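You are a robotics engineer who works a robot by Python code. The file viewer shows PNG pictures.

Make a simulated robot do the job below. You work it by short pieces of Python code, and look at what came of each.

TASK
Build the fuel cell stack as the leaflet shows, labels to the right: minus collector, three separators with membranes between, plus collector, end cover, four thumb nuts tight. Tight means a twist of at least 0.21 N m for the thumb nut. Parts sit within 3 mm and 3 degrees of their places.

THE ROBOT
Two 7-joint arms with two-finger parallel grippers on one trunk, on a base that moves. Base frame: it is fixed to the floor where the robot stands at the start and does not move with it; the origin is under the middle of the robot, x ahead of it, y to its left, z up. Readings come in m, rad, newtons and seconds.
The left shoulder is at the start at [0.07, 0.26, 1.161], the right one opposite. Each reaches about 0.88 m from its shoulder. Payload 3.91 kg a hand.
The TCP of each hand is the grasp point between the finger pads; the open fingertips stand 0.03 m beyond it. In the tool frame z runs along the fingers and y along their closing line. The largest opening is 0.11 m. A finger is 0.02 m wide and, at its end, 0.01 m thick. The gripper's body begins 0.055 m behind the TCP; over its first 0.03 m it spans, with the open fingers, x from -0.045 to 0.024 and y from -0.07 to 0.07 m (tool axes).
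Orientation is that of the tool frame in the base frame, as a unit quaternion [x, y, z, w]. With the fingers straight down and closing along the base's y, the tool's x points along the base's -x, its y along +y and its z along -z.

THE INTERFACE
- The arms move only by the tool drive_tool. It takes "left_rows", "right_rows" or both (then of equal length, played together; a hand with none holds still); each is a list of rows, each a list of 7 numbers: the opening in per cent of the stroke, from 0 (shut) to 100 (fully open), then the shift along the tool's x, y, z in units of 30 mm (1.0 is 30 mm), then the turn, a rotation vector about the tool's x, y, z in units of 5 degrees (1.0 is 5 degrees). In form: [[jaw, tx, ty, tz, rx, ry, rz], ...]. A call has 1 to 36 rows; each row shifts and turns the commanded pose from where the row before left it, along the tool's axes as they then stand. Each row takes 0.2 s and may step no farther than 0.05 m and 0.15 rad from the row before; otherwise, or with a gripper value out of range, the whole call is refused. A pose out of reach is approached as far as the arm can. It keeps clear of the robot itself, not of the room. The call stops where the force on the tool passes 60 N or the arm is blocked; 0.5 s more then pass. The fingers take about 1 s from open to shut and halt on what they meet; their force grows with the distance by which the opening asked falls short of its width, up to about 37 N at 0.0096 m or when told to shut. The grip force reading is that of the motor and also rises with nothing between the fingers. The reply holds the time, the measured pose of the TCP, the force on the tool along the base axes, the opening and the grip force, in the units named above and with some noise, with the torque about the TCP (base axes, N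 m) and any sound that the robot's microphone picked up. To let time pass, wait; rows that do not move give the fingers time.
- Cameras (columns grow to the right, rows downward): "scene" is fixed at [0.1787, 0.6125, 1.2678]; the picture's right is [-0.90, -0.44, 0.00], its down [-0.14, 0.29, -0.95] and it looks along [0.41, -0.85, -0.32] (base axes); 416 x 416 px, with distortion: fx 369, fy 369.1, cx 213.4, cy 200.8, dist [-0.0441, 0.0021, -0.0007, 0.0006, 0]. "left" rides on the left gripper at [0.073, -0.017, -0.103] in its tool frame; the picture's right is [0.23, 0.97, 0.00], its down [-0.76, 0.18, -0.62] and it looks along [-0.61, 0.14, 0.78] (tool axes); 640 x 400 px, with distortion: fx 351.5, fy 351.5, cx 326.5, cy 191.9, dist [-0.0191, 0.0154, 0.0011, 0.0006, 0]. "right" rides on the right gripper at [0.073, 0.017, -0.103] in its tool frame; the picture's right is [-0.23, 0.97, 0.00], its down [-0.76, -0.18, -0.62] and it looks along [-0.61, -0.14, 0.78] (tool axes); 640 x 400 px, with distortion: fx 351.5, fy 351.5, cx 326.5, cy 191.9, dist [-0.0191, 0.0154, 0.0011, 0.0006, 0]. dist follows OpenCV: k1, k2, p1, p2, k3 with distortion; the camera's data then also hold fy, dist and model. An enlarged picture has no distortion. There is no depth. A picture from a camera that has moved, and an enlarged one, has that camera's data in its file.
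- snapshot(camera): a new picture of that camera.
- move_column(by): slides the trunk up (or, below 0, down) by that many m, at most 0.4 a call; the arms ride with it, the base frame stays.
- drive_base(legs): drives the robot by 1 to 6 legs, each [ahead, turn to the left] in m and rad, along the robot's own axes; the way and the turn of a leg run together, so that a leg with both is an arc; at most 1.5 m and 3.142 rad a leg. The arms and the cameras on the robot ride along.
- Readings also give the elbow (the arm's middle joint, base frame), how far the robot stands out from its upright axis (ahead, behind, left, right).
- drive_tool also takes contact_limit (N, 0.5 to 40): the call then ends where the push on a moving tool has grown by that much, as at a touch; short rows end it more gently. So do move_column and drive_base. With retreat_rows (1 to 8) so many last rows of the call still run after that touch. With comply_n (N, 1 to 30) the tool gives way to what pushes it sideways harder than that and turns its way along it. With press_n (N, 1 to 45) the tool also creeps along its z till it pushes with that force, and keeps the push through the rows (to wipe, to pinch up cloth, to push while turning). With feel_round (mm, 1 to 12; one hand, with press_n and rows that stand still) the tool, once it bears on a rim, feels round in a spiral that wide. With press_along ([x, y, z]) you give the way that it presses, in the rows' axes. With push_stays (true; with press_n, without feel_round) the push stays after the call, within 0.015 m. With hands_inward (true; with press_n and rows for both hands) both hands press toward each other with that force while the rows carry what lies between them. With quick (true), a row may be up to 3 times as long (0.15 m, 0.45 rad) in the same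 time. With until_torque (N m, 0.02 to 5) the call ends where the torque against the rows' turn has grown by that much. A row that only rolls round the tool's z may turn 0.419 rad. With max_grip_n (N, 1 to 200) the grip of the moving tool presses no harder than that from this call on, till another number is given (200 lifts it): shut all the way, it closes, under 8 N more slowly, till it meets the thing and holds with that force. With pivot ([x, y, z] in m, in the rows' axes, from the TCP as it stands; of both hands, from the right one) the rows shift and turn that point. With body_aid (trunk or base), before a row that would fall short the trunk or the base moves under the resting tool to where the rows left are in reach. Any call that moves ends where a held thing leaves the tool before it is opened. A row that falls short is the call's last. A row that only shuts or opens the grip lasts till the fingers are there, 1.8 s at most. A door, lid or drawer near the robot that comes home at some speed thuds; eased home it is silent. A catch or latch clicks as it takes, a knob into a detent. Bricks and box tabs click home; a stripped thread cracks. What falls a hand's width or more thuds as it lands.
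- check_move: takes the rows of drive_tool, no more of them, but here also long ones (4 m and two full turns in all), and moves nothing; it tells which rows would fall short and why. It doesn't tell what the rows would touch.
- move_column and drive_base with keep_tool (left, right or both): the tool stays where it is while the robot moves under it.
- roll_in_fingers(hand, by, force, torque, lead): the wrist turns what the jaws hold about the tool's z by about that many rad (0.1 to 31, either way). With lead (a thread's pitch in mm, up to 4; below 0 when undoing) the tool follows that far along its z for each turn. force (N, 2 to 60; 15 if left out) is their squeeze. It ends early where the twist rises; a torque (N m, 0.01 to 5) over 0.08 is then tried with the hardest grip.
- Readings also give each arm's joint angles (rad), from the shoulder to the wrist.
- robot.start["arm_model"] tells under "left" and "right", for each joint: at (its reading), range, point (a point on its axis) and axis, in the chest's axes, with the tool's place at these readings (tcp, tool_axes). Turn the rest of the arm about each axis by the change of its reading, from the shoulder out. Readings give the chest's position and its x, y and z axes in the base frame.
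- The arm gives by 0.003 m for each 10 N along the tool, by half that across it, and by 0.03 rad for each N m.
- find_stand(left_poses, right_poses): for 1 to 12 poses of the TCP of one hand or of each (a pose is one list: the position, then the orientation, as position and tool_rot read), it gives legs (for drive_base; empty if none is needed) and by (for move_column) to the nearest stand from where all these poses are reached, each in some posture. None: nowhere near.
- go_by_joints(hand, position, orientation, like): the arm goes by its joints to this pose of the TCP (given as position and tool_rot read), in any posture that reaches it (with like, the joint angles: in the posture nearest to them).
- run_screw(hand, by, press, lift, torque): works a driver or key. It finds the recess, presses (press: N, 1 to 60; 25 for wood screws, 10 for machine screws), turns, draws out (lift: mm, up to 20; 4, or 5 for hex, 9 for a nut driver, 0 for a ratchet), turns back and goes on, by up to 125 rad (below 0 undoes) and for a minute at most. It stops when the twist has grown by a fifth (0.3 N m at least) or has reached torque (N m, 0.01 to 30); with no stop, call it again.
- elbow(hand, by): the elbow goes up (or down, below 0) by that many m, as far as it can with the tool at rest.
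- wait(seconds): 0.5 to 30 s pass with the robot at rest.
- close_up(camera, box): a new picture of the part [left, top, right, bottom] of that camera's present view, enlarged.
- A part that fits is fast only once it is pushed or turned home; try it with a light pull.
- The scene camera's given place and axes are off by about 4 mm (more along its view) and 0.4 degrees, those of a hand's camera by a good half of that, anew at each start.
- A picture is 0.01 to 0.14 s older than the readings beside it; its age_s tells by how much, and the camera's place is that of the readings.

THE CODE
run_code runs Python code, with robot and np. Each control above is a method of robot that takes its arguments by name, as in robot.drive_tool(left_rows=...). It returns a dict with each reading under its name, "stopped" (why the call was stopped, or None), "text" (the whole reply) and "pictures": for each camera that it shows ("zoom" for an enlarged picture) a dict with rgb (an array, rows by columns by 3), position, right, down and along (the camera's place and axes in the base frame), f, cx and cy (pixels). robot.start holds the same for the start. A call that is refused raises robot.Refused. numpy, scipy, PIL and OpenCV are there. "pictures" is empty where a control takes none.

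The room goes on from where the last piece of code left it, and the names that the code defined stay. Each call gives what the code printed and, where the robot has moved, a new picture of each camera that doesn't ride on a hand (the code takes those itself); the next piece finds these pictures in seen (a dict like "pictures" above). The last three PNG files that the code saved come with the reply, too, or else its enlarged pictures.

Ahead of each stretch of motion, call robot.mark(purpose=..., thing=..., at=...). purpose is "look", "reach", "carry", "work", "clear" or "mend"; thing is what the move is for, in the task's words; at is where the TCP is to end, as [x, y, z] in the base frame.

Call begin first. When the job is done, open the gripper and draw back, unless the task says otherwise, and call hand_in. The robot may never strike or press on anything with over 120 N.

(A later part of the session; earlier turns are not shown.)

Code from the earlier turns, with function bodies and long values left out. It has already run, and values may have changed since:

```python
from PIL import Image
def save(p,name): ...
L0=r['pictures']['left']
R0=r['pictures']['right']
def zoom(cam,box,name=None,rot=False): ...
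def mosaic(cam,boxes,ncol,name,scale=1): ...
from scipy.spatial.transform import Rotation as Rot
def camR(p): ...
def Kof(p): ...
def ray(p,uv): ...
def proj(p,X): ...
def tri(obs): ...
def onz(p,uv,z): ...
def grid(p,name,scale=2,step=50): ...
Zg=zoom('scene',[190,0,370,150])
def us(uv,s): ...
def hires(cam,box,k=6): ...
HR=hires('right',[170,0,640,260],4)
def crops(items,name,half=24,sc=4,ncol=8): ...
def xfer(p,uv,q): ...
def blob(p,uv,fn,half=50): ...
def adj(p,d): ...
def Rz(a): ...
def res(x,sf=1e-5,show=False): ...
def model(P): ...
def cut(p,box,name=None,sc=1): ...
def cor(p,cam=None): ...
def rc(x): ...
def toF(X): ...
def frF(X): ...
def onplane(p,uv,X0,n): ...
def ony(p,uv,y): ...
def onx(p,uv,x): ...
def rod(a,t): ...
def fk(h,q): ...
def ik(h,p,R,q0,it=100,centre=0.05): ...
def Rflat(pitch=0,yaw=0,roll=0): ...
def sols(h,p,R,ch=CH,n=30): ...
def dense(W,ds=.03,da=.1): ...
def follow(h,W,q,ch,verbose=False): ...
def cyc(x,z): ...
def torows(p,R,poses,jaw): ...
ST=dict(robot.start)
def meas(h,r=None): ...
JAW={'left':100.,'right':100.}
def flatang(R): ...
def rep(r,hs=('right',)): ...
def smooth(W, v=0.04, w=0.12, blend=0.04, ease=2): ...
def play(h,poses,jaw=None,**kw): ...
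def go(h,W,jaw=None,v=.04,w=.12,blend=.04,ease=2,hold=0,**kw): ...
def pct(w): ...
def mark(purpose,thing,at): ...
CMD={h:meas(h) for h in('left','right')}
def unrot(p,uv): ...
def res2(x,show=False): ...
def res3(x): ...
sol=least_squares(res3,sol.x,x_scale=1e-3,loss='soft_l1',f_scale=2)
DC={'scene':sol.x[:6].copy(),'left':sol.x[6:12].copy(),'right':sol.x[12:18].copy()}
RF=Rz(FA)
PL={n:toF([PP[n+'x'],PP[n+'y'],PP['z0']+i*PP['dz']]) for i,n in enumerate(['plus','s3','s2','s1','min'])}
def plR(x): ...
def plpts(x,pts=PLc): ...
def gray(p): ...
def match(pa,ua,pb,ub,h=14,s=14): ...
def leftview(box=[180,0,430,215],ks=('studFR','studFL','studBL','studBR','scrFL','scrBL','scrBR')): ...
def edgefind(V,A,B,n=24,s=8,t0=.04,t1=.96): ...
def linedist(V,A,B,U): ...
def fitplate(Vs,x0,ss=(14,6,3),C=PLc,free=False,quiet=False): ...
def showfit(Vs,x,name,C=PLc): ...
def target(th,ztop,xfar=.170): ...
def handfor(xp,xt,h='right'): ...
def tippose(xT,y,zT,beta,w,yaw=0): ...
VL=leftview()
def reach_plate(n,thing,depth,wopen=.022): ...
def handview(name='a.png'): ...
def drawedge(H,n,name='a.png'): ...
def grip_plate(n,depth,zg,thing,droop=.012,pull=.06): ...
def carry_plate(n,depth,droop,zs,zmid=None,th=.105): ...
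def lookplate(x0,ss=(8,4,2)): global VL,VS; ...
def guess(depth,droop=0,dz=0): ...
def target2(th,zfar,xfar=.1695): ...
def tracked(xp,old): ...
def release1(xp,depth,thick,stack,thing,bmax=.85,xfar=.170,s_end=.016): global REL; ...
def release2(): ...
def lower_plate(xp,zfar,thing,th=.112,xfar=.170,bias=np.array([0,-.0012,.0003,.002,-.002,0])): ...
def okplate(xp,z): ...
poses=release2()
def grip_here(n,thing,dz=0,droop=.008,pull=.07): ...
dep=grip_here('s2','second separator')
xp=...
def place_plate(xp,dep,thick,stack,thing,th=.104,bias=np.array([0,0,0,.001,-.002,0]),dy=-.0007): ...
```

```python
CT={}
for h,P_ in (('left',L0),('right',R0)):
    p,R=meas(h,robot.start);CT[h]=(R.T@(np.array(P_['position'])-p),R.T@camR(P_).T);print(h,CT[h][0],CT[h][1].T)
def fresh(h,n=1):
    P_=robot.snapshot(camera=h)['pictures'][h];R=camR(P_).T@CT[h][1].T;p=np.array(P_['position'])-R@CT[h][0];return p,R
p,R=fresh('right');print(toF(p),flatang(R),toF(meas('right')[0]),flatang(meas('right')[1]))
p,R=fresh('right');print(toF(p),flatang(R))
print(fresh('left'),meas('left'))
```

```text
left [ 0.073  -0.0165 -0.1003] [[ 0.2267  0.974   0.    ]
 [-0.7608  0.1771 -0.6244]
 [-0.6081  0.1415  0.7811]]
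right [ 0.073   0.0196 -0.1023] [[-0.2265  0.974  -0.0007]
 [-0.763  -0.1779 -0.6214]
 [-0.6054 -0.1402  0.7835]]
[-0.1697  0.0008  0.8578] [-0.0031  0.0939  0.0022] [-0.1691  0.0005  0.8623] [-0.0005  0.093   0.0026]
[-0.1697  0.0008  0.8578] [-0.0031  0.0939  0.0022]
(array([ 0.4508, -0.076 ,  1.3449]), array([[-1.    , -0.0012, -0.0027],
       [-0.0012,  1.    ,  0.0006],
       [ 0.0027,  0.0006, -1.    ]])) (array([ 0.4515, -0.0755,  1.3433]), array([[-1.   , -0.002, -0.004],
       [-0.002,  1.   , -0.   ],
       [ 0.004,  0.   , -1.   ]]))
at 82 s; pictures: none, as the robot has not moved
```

```python
for h,sg in (('left',-1),('right',1)):
    M=camR(dict(right=[-sg*.2266,.974,0],down=[-.762,-sg*.1773,-.623],along=[-.6068,-sg*.1412,.7823]));CT[h]=(np.array([.073,sg*.017,-.103]),M.T)
def rep(r,hs=('right',)):
    ST.update({k:v for k,v in r.items() if k!='pictures'})
    print('t',r.get('time'),'stopped:',r['stopped'],{k:v for k,v in r.items() if k not in robot.start})
    for h in hs:
        pr=meas(h)[0];p,R=fresh(h);ST[h+'_position']=p;ST[h+'_tool_rot']=Rot.from_matrix(R).as_quat()
        print(h,'F',toF(p),'rd',(pr-p).round(4),'err',(p-CMD[h][0]).round(4),Rot.from_matrix(R@CMD[h][1].T).as_rotvec().round(3),'f',ST[h+'_contact_force'],'m',ST[h+'_moment'],'w',ST[h+'_width'],ST[h+'_grasp_force'],'q',ST[h+'_joint angles'])
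    return r
p,R=fresh('right');ST['right_position']=p;ST['right_tool_rot']=Rot.from_matrix(R).as_quat()
def letdown(xp,dep,thick,stack,thing,dy=-.0007):
    P=np.array([toF(a) for a in plpts(xp)]);gap=max(P[2:,2].mean()-stack-thick/2,0)
    poses,jw=release1(xp+[0,dy,0,0,0,0],dep,thick,stack+.0005,thing,xfar=.1698)
    for i in (0,1): poses[i]=(poses[i][0],poses[i][1]@Rot.from_rotvec([gap/.335,0,0]).as_matrix())
    print('pitch',flatang(CMD['right'][1])[1],flatang(poses[0][1])[1])
    r=play('right',poses,jw);p,R=meas('right');tp=toF(p+R@[0,-ST['right_width']/2,.03]);ze=tp[2]+(tp[0]+.1685-REL['dx'])*np.tan(REL['b'])
    REL['zT']-=np.clip((p-CMD['right'][0])[2],-.002,.002)*.7
    return lookplate(target2((ze-stack)/.34,stack+thick/2,.1708),ss=(7,4,2))
def finish_plate(xq,ztop,thing):
    if xq is None or abs(xq[1])>.002 or xq[0]<-.001: print('check');return False
    poses=release2();mark('clear',thing,poses[-1][0]);r=play('right',poses)
    xp=lookplate(target2(0,ztop,.1708)+[0,xq[1],0,xq[3],0,0],ss=(3,2,2));return okplate(xp,ztop)
xq=letdown(xp,.030,.0023,.8229,'second separator')
ok=finish_plate(xq,.8241,'second separator');print(ok)
```

```text
E [-0.1674 -0.      0.8593] [ 0.0014 -0.001   0.    ] {'y': np.float64(-3.067148498418902e-05), 'zT': 0.8338999999999999, 'w': 0.03, 'b': 0.85, 'stack': 0.8233999999999999, 'xT': np.float64(-0.15801325579219178), 'dx': np.float64(0.000792683948556111)}
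pitch 0.09271058968111734 0.17016113301931046
t 84.6 stopped: None {"right joints allow a turn about the tool's z of": [0.0, -6.283]}
right F [-0.1686 -0.0024  0.8645] rd [-0.0007 -0.0002  0.0006] err [-0.0019 -0.0024 -0.0019] [ 0.002 -0.008  0.005] f [-1.4, 1.3, -0.5] m [-0.01, 0.02, -0.02] w 0.0305 0.6 q [0.056, -0.147, -0.506, 1.702, 0.761, -0.99, 1.199]
left reg 7 [-0.0002  0.0001 -0.0008  0.001  -0.0005  0.0003] 0.29935117179400095
fit [ 0.0012 -0.0011  0.8336  0.0007  0.0556 -0.0003  0.      0.    ] [(19, 0.4, 0.4), (22, 0.2, 0.2), (24, 0.7, 0.7), (20, 0.2, 0.3), (21, -0.3, 0.3), (20, -0.3, 0.3), (23, 0.8, 0.8), (24, 0.1, 0.2)]
corners FL FR BR BL [array([-0.1687,  0.1337,  0.8431]), array([-0.1685, -0.1363,  0.8431]), array([ 0.171 , -0.136 ,  0.8242]), array([0.1708, 0.134 , 0.8242])]
t 86.2 stopped: None {"right joints allow a turn about the tool's z of": [0.0, -6.283]}
right F [-0.1999 -0.0038  0.8682] rd [-0.0004  0.0012  0.0016] err [-0.0007 -0.0038 -0.0021] [ 0.005 -0.004  0.003] f [0.1, 0.2, -1.2] m [-0.03, -0.01, 0.0] w 0.0302 0.1 q [-0.031, -0.126, -0.546, 1.801, 0.805, -0.946, 1.168]
left reg 7 [-0.0002  0.0001 -0.0008  0.0011 -0.0005  0.0004] 0.22190859199656643
fit [ 0.001  -0.0009  0.8242  0.0002 -0.0002 -0.0002  0.      0.    ] [(22, 0.1, 0.1), (19, 0.6, 0.6), (24, 0.6, 0.8), (16, 0.2, 0.2), (22, -0.0, 0.1), (22, -0.1, 0.2), (22, 0.6, 0.7), (22, 0.1, 0.1)]
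corners FL FR BR BL [array([-0.169 ,  0.1341,  0.8242]), array([-0.169 , -0.1359,  0.8242]), array([ 0.171 , -0.1359,  0.8243]), array([0.171 , 0.1341, 0.8242])]
True
at 86 s; pictures: scene, a.png, b.png, c.png
```

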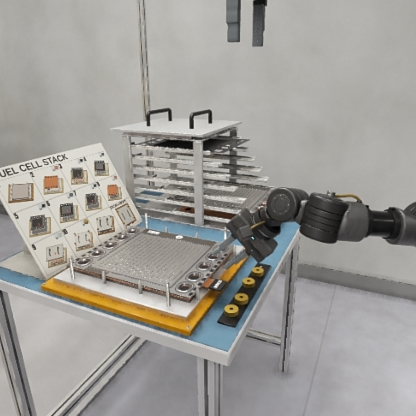

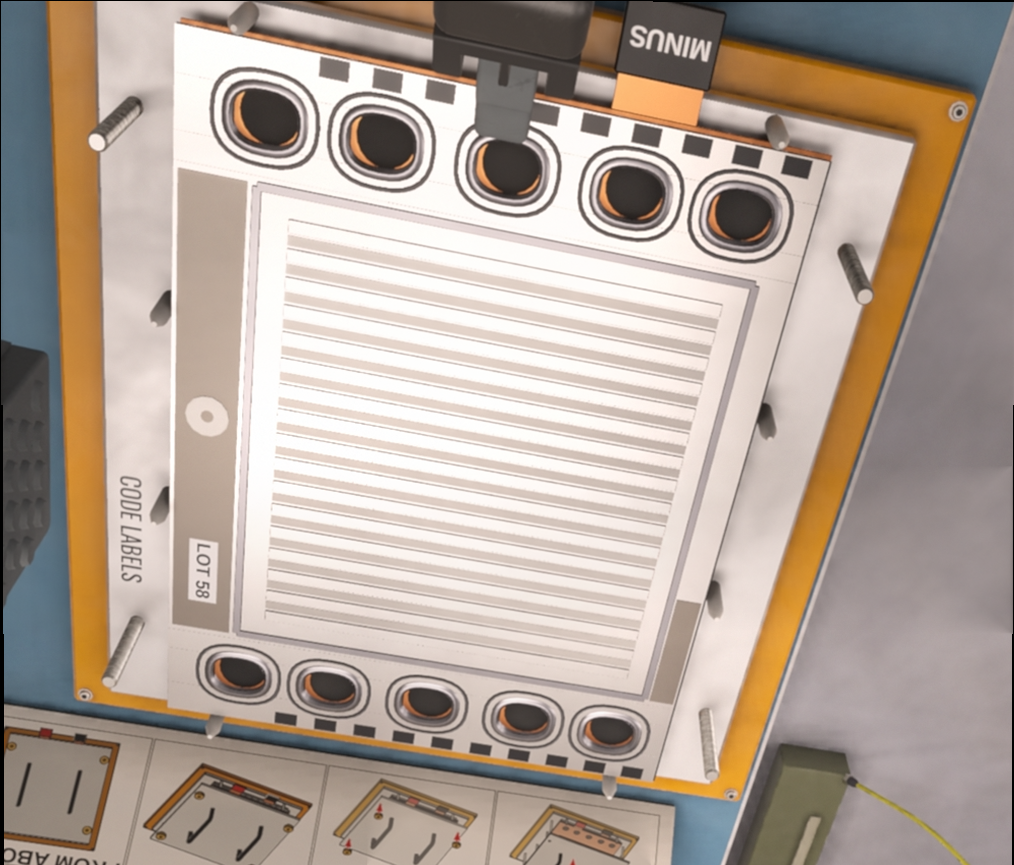

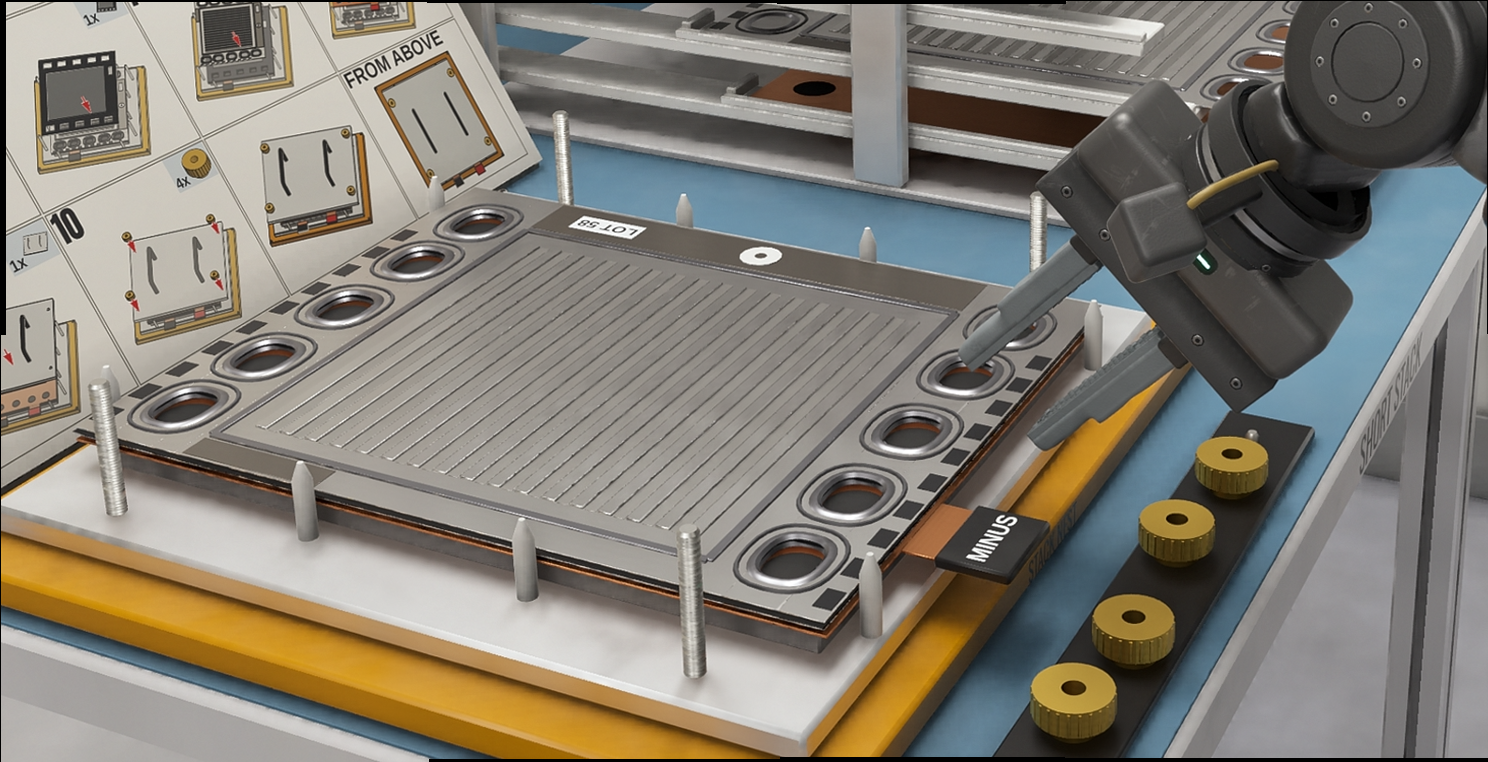

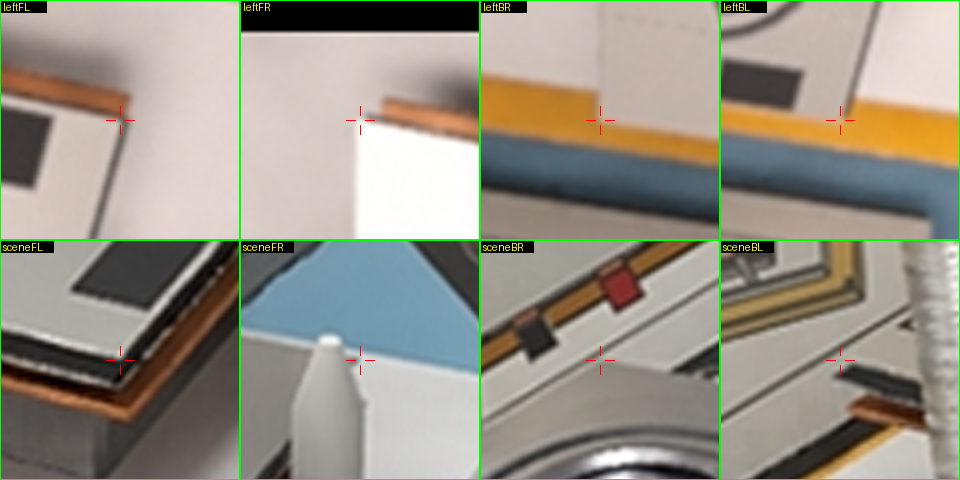

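```python
PL['m2'][2]=1.0308
r=reach_plate('m2','second membrane',.027,.02);print(flatang(meas('right')[1]))
H=handview('c.png');drawedge(H,'m2','c.png')
```

```text
t 90.6 stopped: None {"right joints allow a turn about the tool's z of": [5.236, -6.109]}
right F [-0.0538 -0.4564  1.0341] rd [-0.0009  0.0007  0.0015] err [0.0015 0.0007 0.0041] [-0.002  0.002  0.003] f [0.6, -0.7, -0.9] m [0.02, 0.03, -0.02] w 0.0193 0.0 q [0.204, 0.768, -0.171, 1.358, 0.0, 0.093, 2.349]
[ 0.0029  0.0016 -0.0024]
at 91 s; pictures: scene, c.png
```

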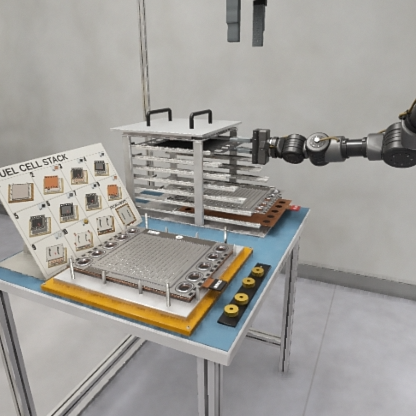

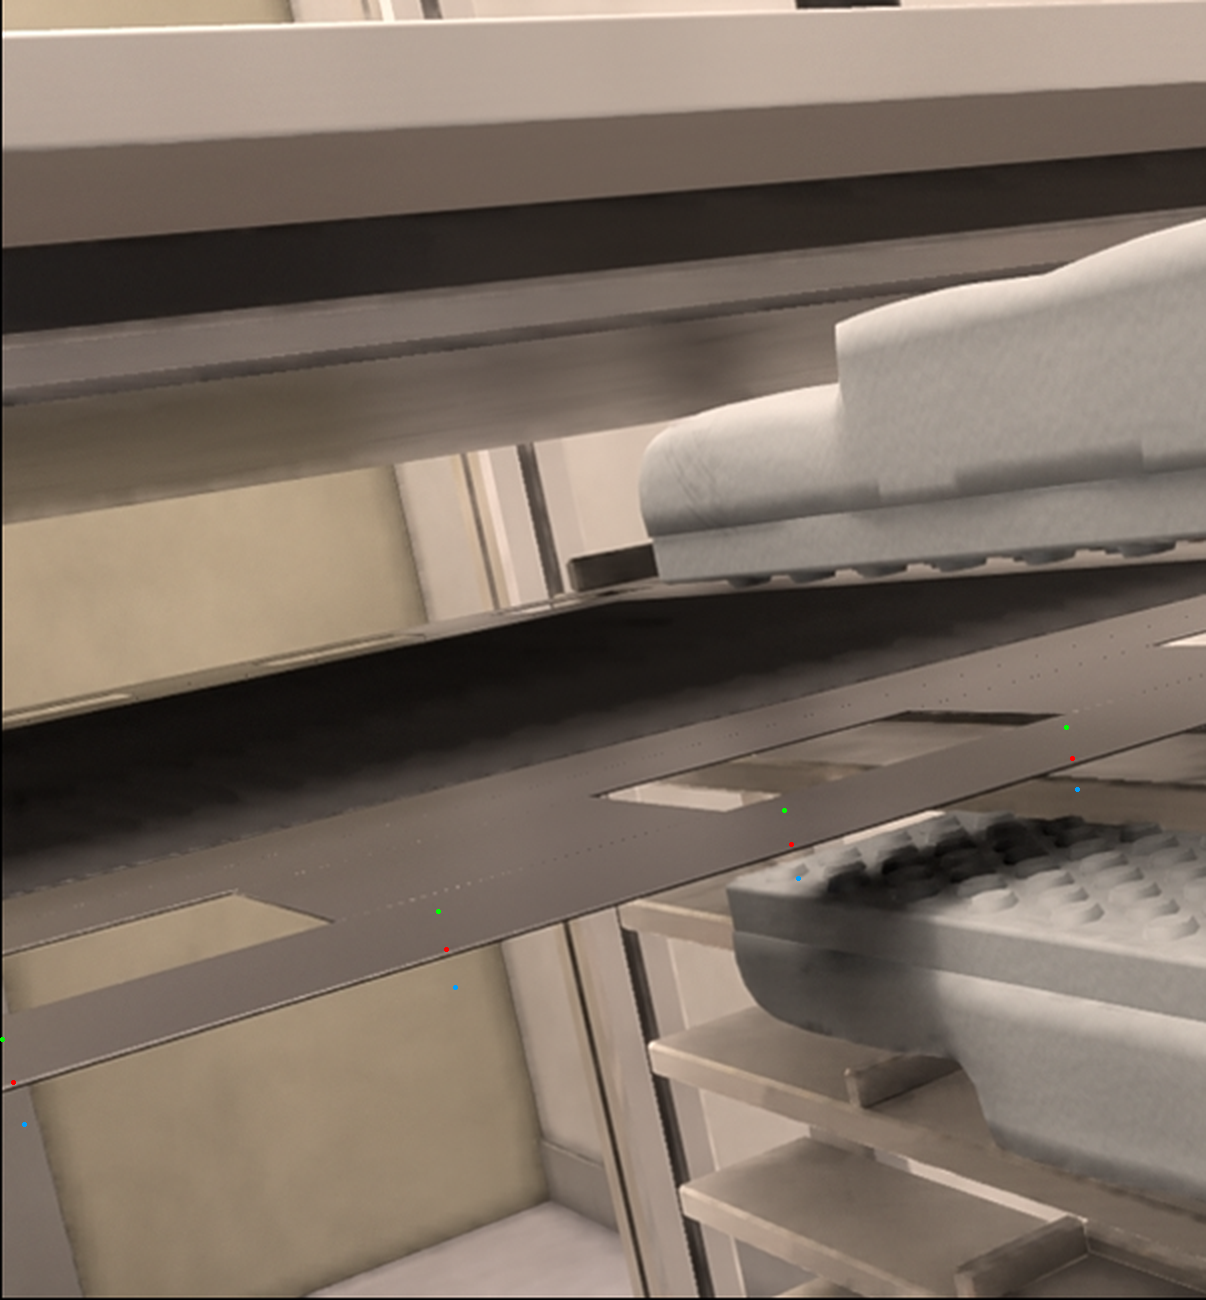

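```python
dep=grip_here('m2','second membrane',droop=.002)
HS1=hires('scene',[125,110,330,180]);save(HS1,'b.png')
HC0=cor(hires('right',[300,0,640,260],3));Image.fromarray(HC0['rgb']).rotate(90,expand=True).save('a.png')
```

```text
t 91.2 stopped: None {'left_mean force': [0.35, 0.18, 0.43], 'right_mean force': [-0.19, 0.15, -0.12], "right joints allow a turn about the tool's z of": [5.236, -6.109]}
right F [-0.0541 -0.4554  1.0343] rd [-0.0003 -0.0004  0.0017] err [-0.0003  0.001   0.0002] [0. 0. 0.] f [0.2, -0.3, -0.4] m [0.0, 0.04, -0.06] w 0.0001 36.3 q [0.204, 0.77, -0.171, 1.36, -0.002, 0.089, 2.351]
depth 0.028281122096412092
t 92.5 stopped: None {"right joints allow a turn about the tool's z of": [1.396, -5.76]}
right F [-0.1263 -0.4524  1.0382] rd [-0.0008  0.0001 -0.0012] err [-0.0024  0.0029  0.0009] [-0.002  0.001  0.003] f [0.1, 0.0, 0.0] m [-0.02, 0.06, 0.04] w 0.0001 35.8 q [-0.068, 0.838, -0.073, 1.592, 0.106, 0.059, 2.405]
[ 0.0028 -0.0092 -0.0018]
at 93 s; pictures: scene, b.png, a.png
```

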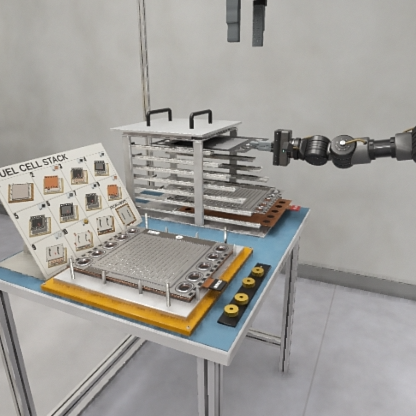

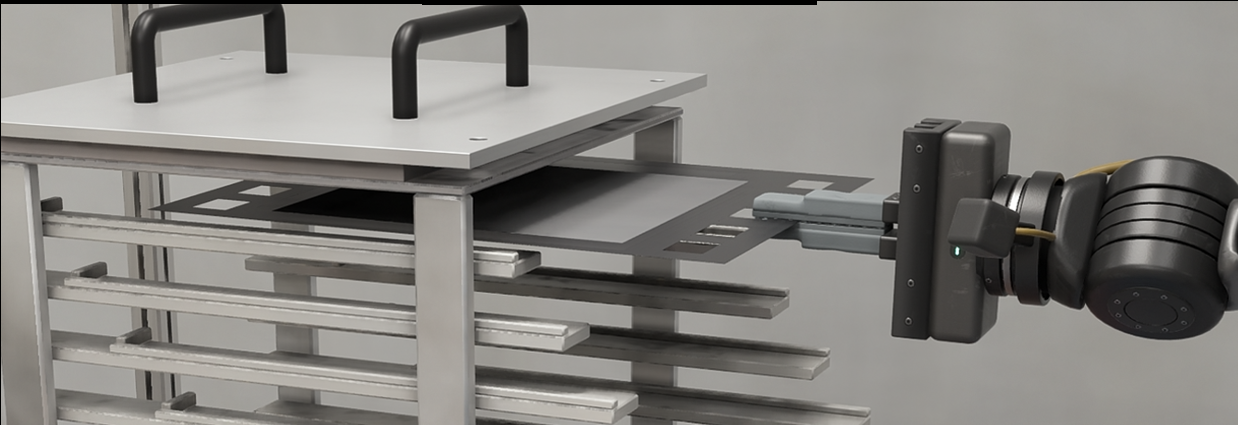

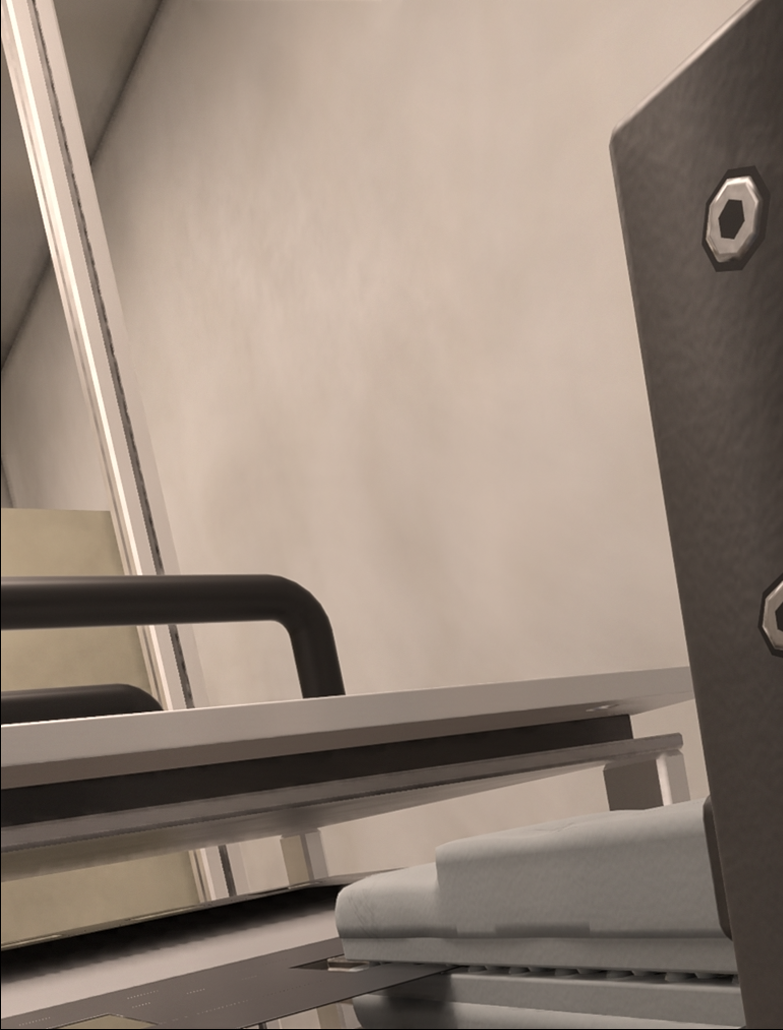

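```python
CMD['right']=meas('right')
r=carry_plate('m2',dep,.002,.8254);x0=guess(dep,.002);print(x0)
xp=lookplate(x0,ss=(10,5,2))
```

```text
26 every row is in reach
t 98.5 stopped: None {"right joints allow a turn about the tool's z of": [0.175, -5.061]}
right F [-0.1677 -0.0011  0.88  ] rd [-0.0006 -0.0015  0.0017] err [ 0.0051 -0.0019 -0.0059] [-0.001 -0.003 -0.003] f [0.0, 0.0, -0.3] m [0.0, 0.02, -0.01] w 0.0001 36.0 q [-0.124, -0.122, -0.429, 1.532, 0.394, 0.056, 1.459]
[ 0.0032 -0.0017  0.8628 -0.0035  0.1021 -0.0014]
left reg 6 [-0.0001  0.0001 -0.0007  0.001  -0.0005  0.0005] 0.24027119386244067
fit [ 0.0023 -0.0053  0.8645 -0.0065  0.101  -0.0017  0.      0.    ] [(16, 0.1, 0.3), (24, -0.0, 0.2), (24, 0.1, 0.2), (24, -0.1, 0.1), (18, 0.1, 0.2), (23, 0.1, 0.1), (24, -0.1, 0.1), (23, 0.1, 0.1)]
corners FL FR BR BL [array([-0.166 ,  0.1308,  0.8814]), array([-0.1677, -0.1392,  0.8818]), array([ 0.1706, -0.1414,  0.8476]), array([0.1723, 0.1286, 0.8471])]
at 98 s; pictures: scene, a.png, b.png, c.png
```

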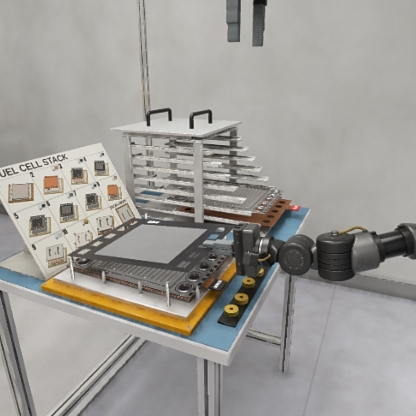

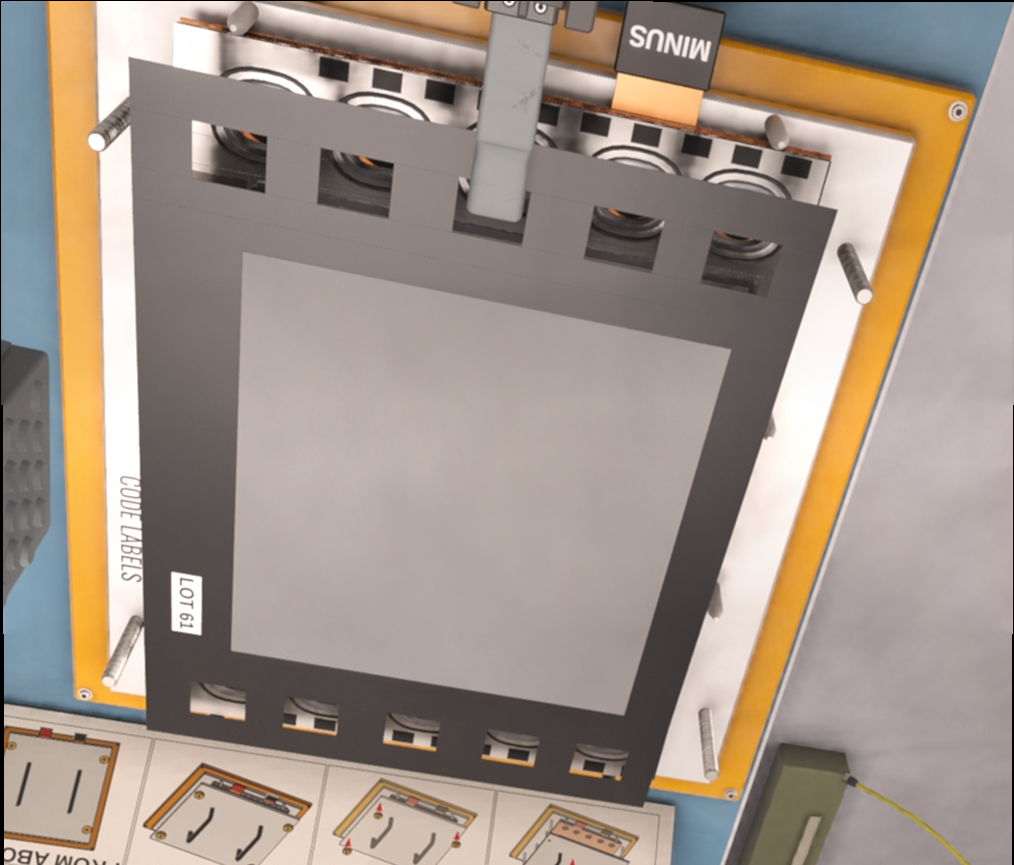

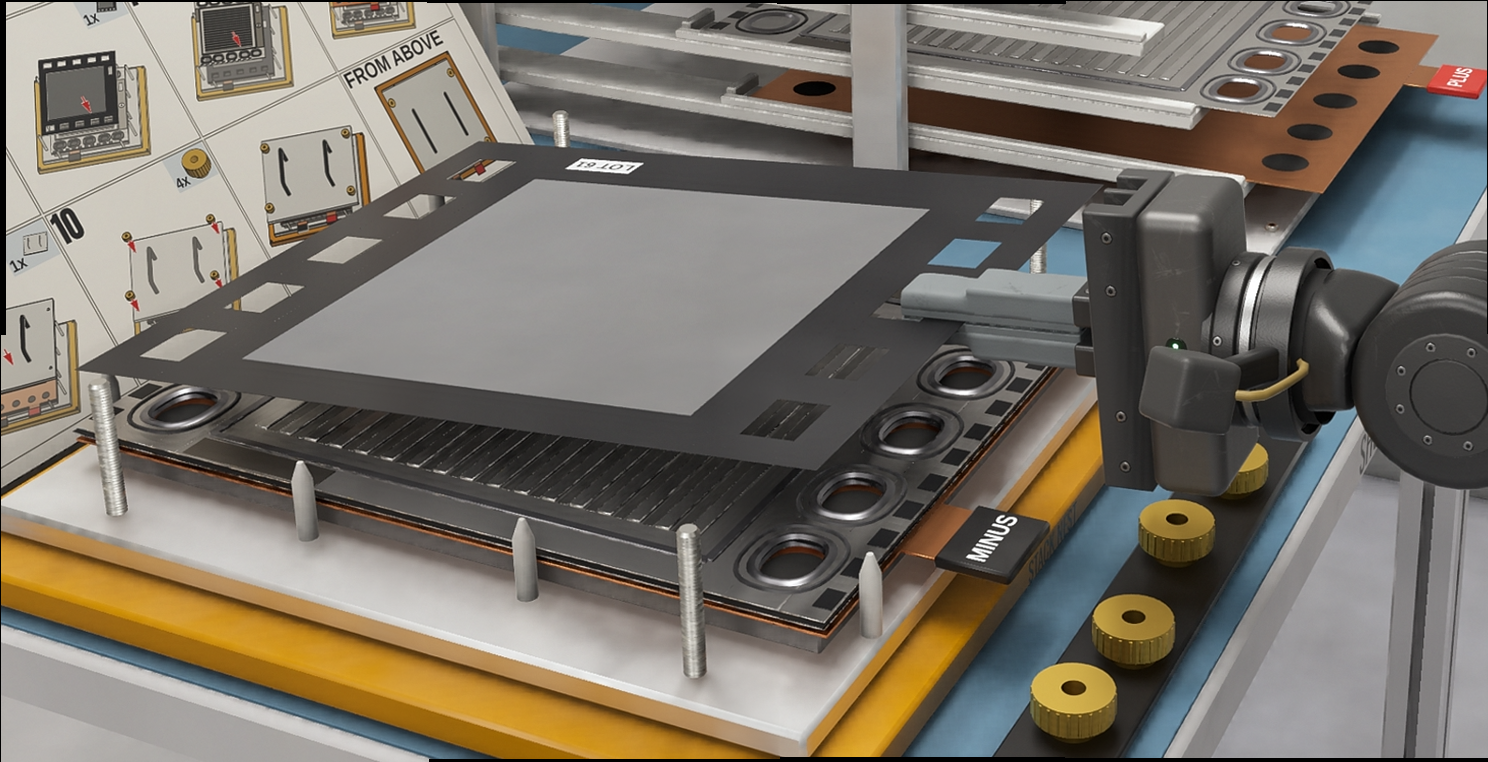

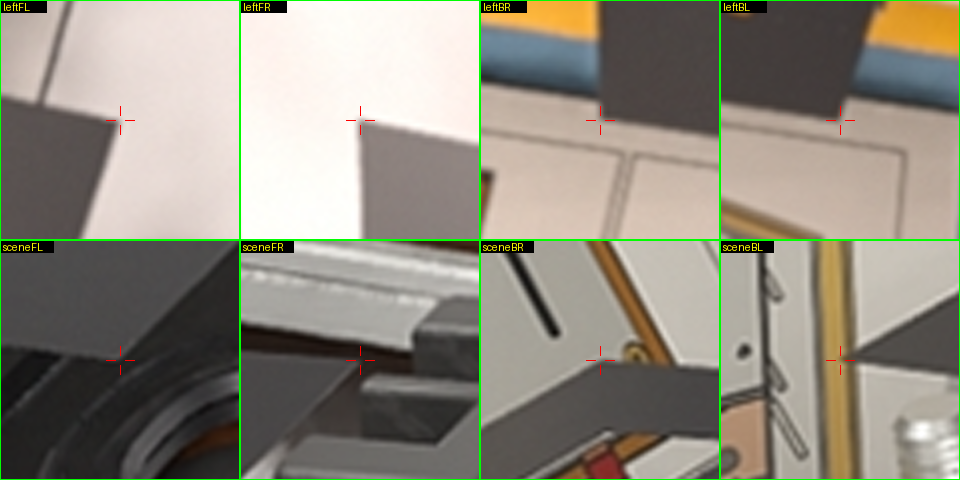

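```python
def place_plate(xh,dep,thick,stack,thing,th=.1,bias=np.array([0,0,0,.001,0,0]),dy=-.001):
    global xlow
    old=meas('right');xt=lower_plate(xh,stack+thick/2,thing,th=th,bias=bias);x0=tracked(xh,old);print(xt,x0)
    if ST['stopped']: return None
    xlow=lookplate(x0,ss=(4,3,2));P=np.array([toF(a) for a in plpts(xlow)])
    if np.abs(xlow[:3]-x0[:3]).max()>.0025 or P[2:,2].max()>stack+.006 or abs(xlow[1])>.003: print('check');return None
    return letdown(xlow,dep,thick,stack,thing,dy)
xq=place_plate(xp,.029,.0004,.8254,'second membrane')
ok=finish_plate(xq,.8258,'second membrane');print(ok)
```

```text
body low [-0.2343  0.0027  0.8091]
t 100.0 stopped: None {"right joints allow a turn about the tool's z of": [0.175, -5.236]}
right F [-0.1709  0.0036  0.8602] rd [-0.0007 -0.0005 -0.0006] err [-0.0018  0.0007  0.0023] [-0.001  0.001  0.001] f [-0.6, -0.2, -0.5] m [0.03, 0.04, 0.02] w 0.0001 35.9 q [-0.117, -0.127, -0.422, 1.45, 0.382, 0.122, 1.484]
[0.0008 0.     0.8426 0.     0.1    0.    ] [-0.0009  0.0009  0.8446  0.0021  0.1014 -0.0008]
left reg 7 [-0.0001 -0.     -0.0008  0.0012 -0.0005  0.0004] 0.25226099283702297
fit [-0.0005  0.0005  0.843   0.0021  0.1013 -0.0013  0.      0.    ] [(20, 0.1, 0.2), (24, -0.0, 0.2), (24, 0.5, 0.5), (24, -0.0, 0.0), (19, -0.0, 0.2), (23, 0.0, 0.1), (17, -0.2, 0.3), (23, 0.1, 0.2)]
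corners FL FR BR BL [array([-0.1699,  0.1351,  0.8601]), array([-0.1693, -0.1349,  0.8604]), array([ 0.1689, -0.1341,  0.826 ]), array([0.1683, 0.1359, 0.8257])]
E [-0.1688  0.0044  0.8599] [0.0012 0.0007 0.    ] {'y': np.float64(0.004379189718403707), 'zT': 0.8363999999999999, 'w': 0.029, 'b': 0.85, 'stack': 0.8259, 'xT': np.float64(-0.1591674114007272), 'dx': np.float64(-0.0003149145983190049)}
pitch 0.10045693909625286 0.10120132941500426
t 102.5 stopped: None {"right joints allow a turn about the tool's z of": [0.0, -6.283]}
right F [-0.1677  0.0038  0.8692] rd [-0.0012 -0.0007 -0.0006] err [ 0.0004 -0.0005  0.0007] [ 0.004 -0.002  0.003] f [0.6, 0.2, -0.3] m [-0.02, -0.03, 0.01] w 0.0293 0.6 q [0.072, -0.145, -0.539, 1.7, 0.806, -1.007, 1.19]
left reg 7 [-0.0002  0.     -0.0007  0.0011 -0.0005  0.0004] 0.2542175389299359
fit [ 0.0012  0.0016  0.8364  0.0005  0.0622 -0.0003  0.      0.    ] [(19, 0.2, 0.2), (24, 0.0, 0.2), (24, 0.2, 0.2), (24, -0.0, 0.1), (16, -0.1, 0.3), (20, 0.0, 0.1), (24, -0.1, 0.1), (20, 0.1, 0.2)]
corners FL FR BR BL [array([-0.1685,  0.1365,  0.8469]), array([-0.1684, -0.1335,  0.847 ]), array([ 0.171 , -0.1333,  0.8259]), array([0.1708, 0.1367, 0.8258])]
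t 104.0 stopped: None {"right joints allow a turn about the tool's z of": [0.0, -6.283]}
right F [-0.2022  0.0042  0.8716] rd [ 0.0014 -0.0004  0.0014] err [-0.0017 -0.0002  0.001 ] [0.001 0.005 0.002] f [-0.8, 0.5, 0.2] m [-0.01, 0.01, -0.01] w 0.0293 0.0 q [-0.003, -0.115, -0.604, 1.792, 0.885, -0.965, 1.152]
left reg 7 [-0.0002 -0.0012  0.0001  0.0006 -0.0005  0.0012] 0.3920212165543831
fit [ 0.0002  0.001   0.8256  0.0004 -0.0037 -0.0007  0.      0.    ] [(20, 0.1, 0.3), (24, 0.0, 0.1), (24, 0.7, 0.7), (24, 0.0, 0.2), (17, 0.2, 0.2), (22, 0.1, 0.6), (24, -0.1, 0.1), (22, 0.3, 0.6)]
corners FL FR BR BL [array([-0.1698,  0.1359,  0.8249]), array([-0.1697, -0.1341,  0.8251]), array([ 0.1703, -0.1339,  0.8264]), array([0.1702, 0.1361, 0.8262])]
True
at 104 s; pictures: scene, a.png, b.png, c.png
```

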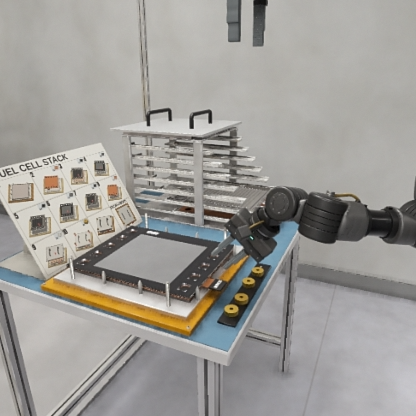

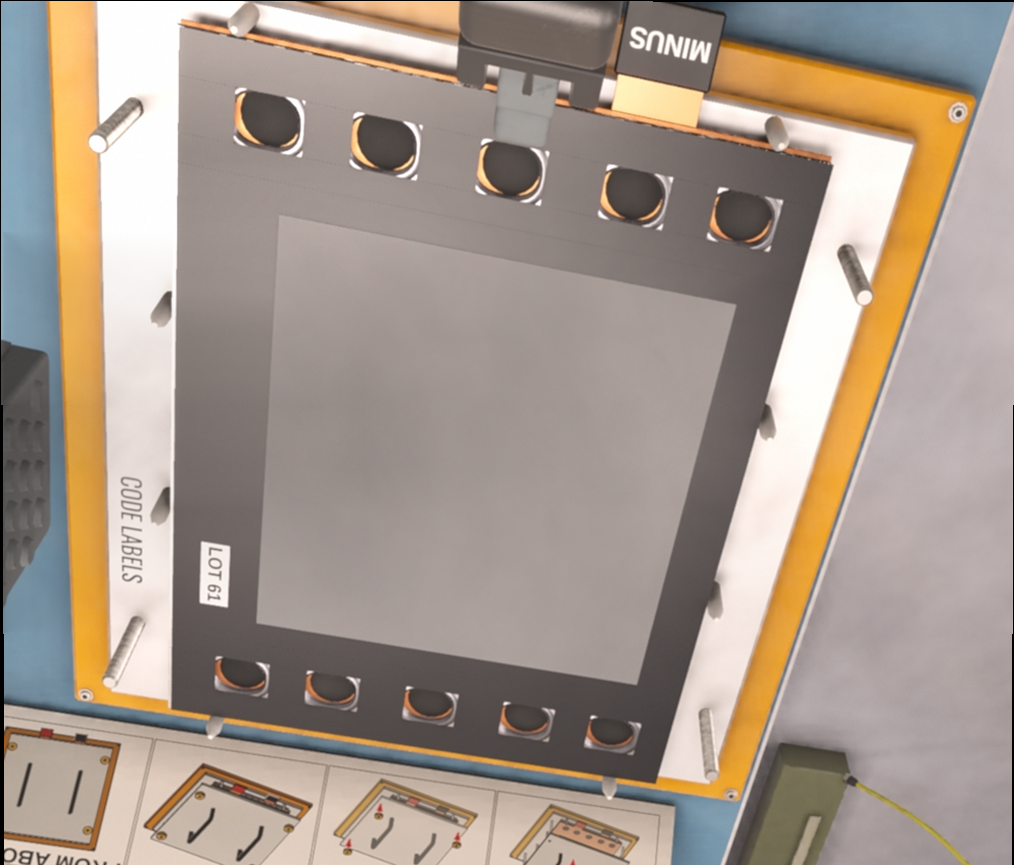

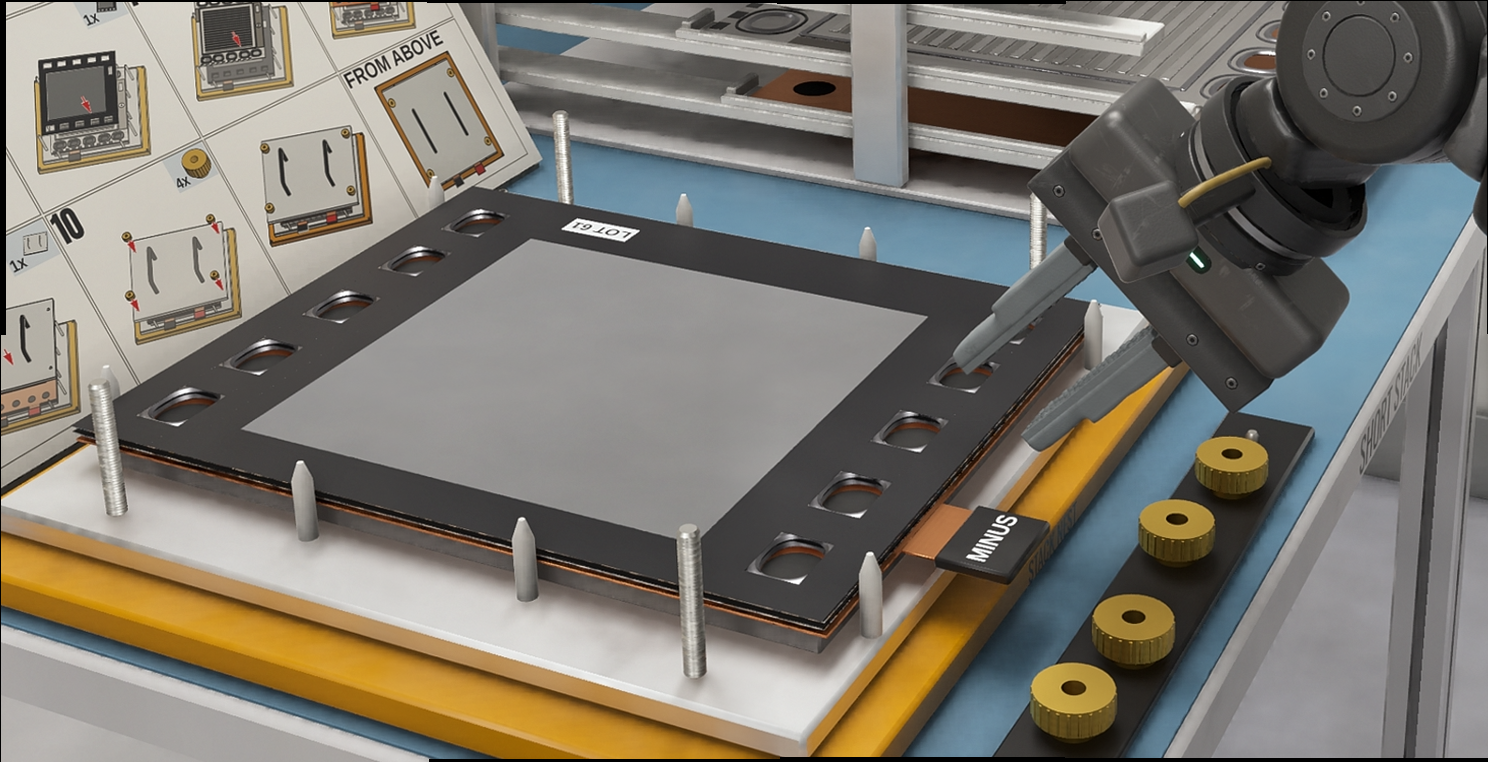

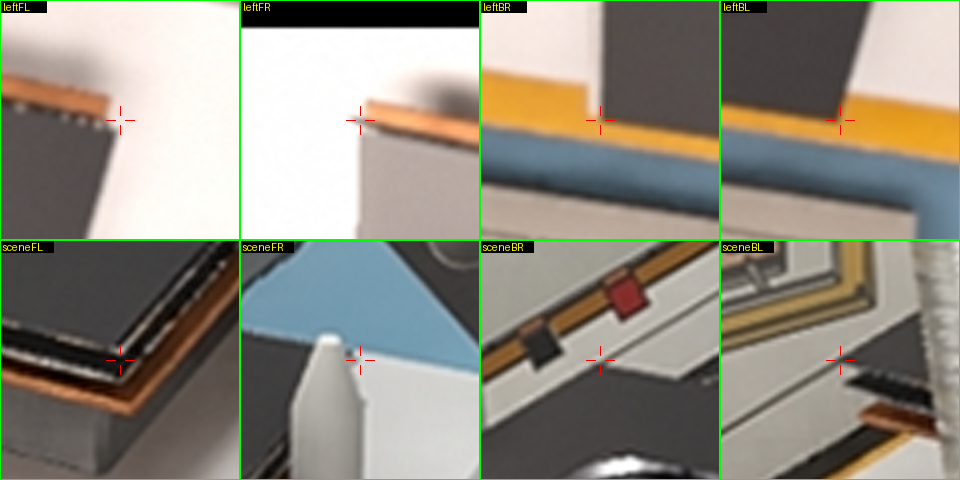

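```python
hr=adj(HR,DC['right']+sol.x[24:30])
tab=np.array([toF(onz(hr,u,.818)) for u in [(288,355),(388,329),(414,403),(315,428)]]);print(tab)
print('table edge',[toF(onz(hr,u,.7806)) for u in [(300,277),(700,162)]],'rack base',toF(onz(hr,(927,328),.786)))
zg=cor(Zg,'scene');pr=np.array(robot.start['right_position'])
for u in [(880,487),(877,578)]: print('box',onplane(zg,us(u,3),pr+[.045,0,0],np.array([1,0,0.]))-pr)
PL['s3'][1]=max(-.4599,tab[:,1].max()+.045+.011);PL['s3'][2]=.8524;print(PL['s3'])
if PL['s3'][1]<-.445:
    r=reach_plate('s3','third separator',.026,.022);print(flatang(meas('right')[1]))
    H=handview('c.png');drawedge(H,'s3','c.png');save(hires('scene',[250,165,340,235]),'b.png')
```

```text
[[-0.2644 -0.5339  0.818 ]
 [-0.264  -0.4943  0.818 ]
 [-0.2346 -0.4953  0.818 ]
 [-0.2348 -0.5357  0.818 ]]
table edge [array([-0.2798, -0.5301,  0.7806]), array([-0.281 , -0.3714,  0.7806])] rack base [-0.1998 -0.3     0.786 ]
box [0.045  0.02   0.0933]
box [0.045  0.0107 0.0602]
[-0.1921 -0.4383  0.8524]
at 104 s; pictures: none, as the robot has not moved
```

```python
for p,R,us_ in ((frF([-.1611,.0009,.8677]),Rflat(.852,.007,.004),[(385,44)]),(frF([-.1695,.0016,.8625]),Rflat(.845,.005,-.003),[(393,40)])):
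    for u in us_: print(R.T@(onplane(VL,u,p+R@[-.045,0,0],R[:,0])-p),R.T@(onplane(VL,u,p+R@[0,0,-.06],R[:,2])-p))
H=hires('right',[0,0,640,400],1);save(H,'a.png')
```

```text
[-0.045   0.0068 -0.0659] [-0.0456  0.0035 -0.06  ]
[-0.045   0.006  -0.0486] [-0.0439  0.0125 -0.06  ]
at 104 s; pictures: a.png
```

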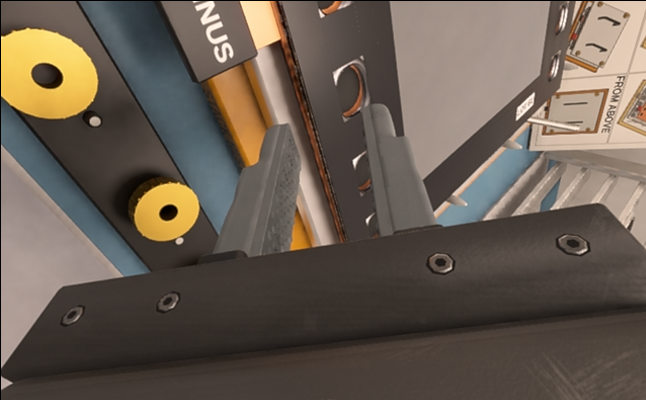

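```python
HN0=hires('right',[0,0,240,270],3);save(HN0,'a.png')
PL['s3'][1]=-.4585
r=reach_plate('s3','third separator',.026,.022);print(flatang(meas('right')[1]))
H=handview('c.png');drawedge(H,'s3','c.png');save(hires('scene',[250,165,340,235]),'b.png')
```

```text
t 108.3 stopped: None {"right joints allow a turn about the tool's z of": [2.269, -6.283]}
right F [-0.1968 -0.4578  0.8539] rd [ 0.0002  0.0003 -0.001 ] err [-0.0007  0.0007  0.0023] [-0.002 -0.004 -0.004] f [0.4, 0.2, 0.7] m [-0.04, 0.0, -0.01] w 0.0231 0.1 q [-0.065, 0.637, -0.223, 1.065, 0.281, 0.564, 2.34]
[-0.0039 -0.0034 -0.0017]
at 108 s; pictures: scene, a.png, c.png, b.png
```

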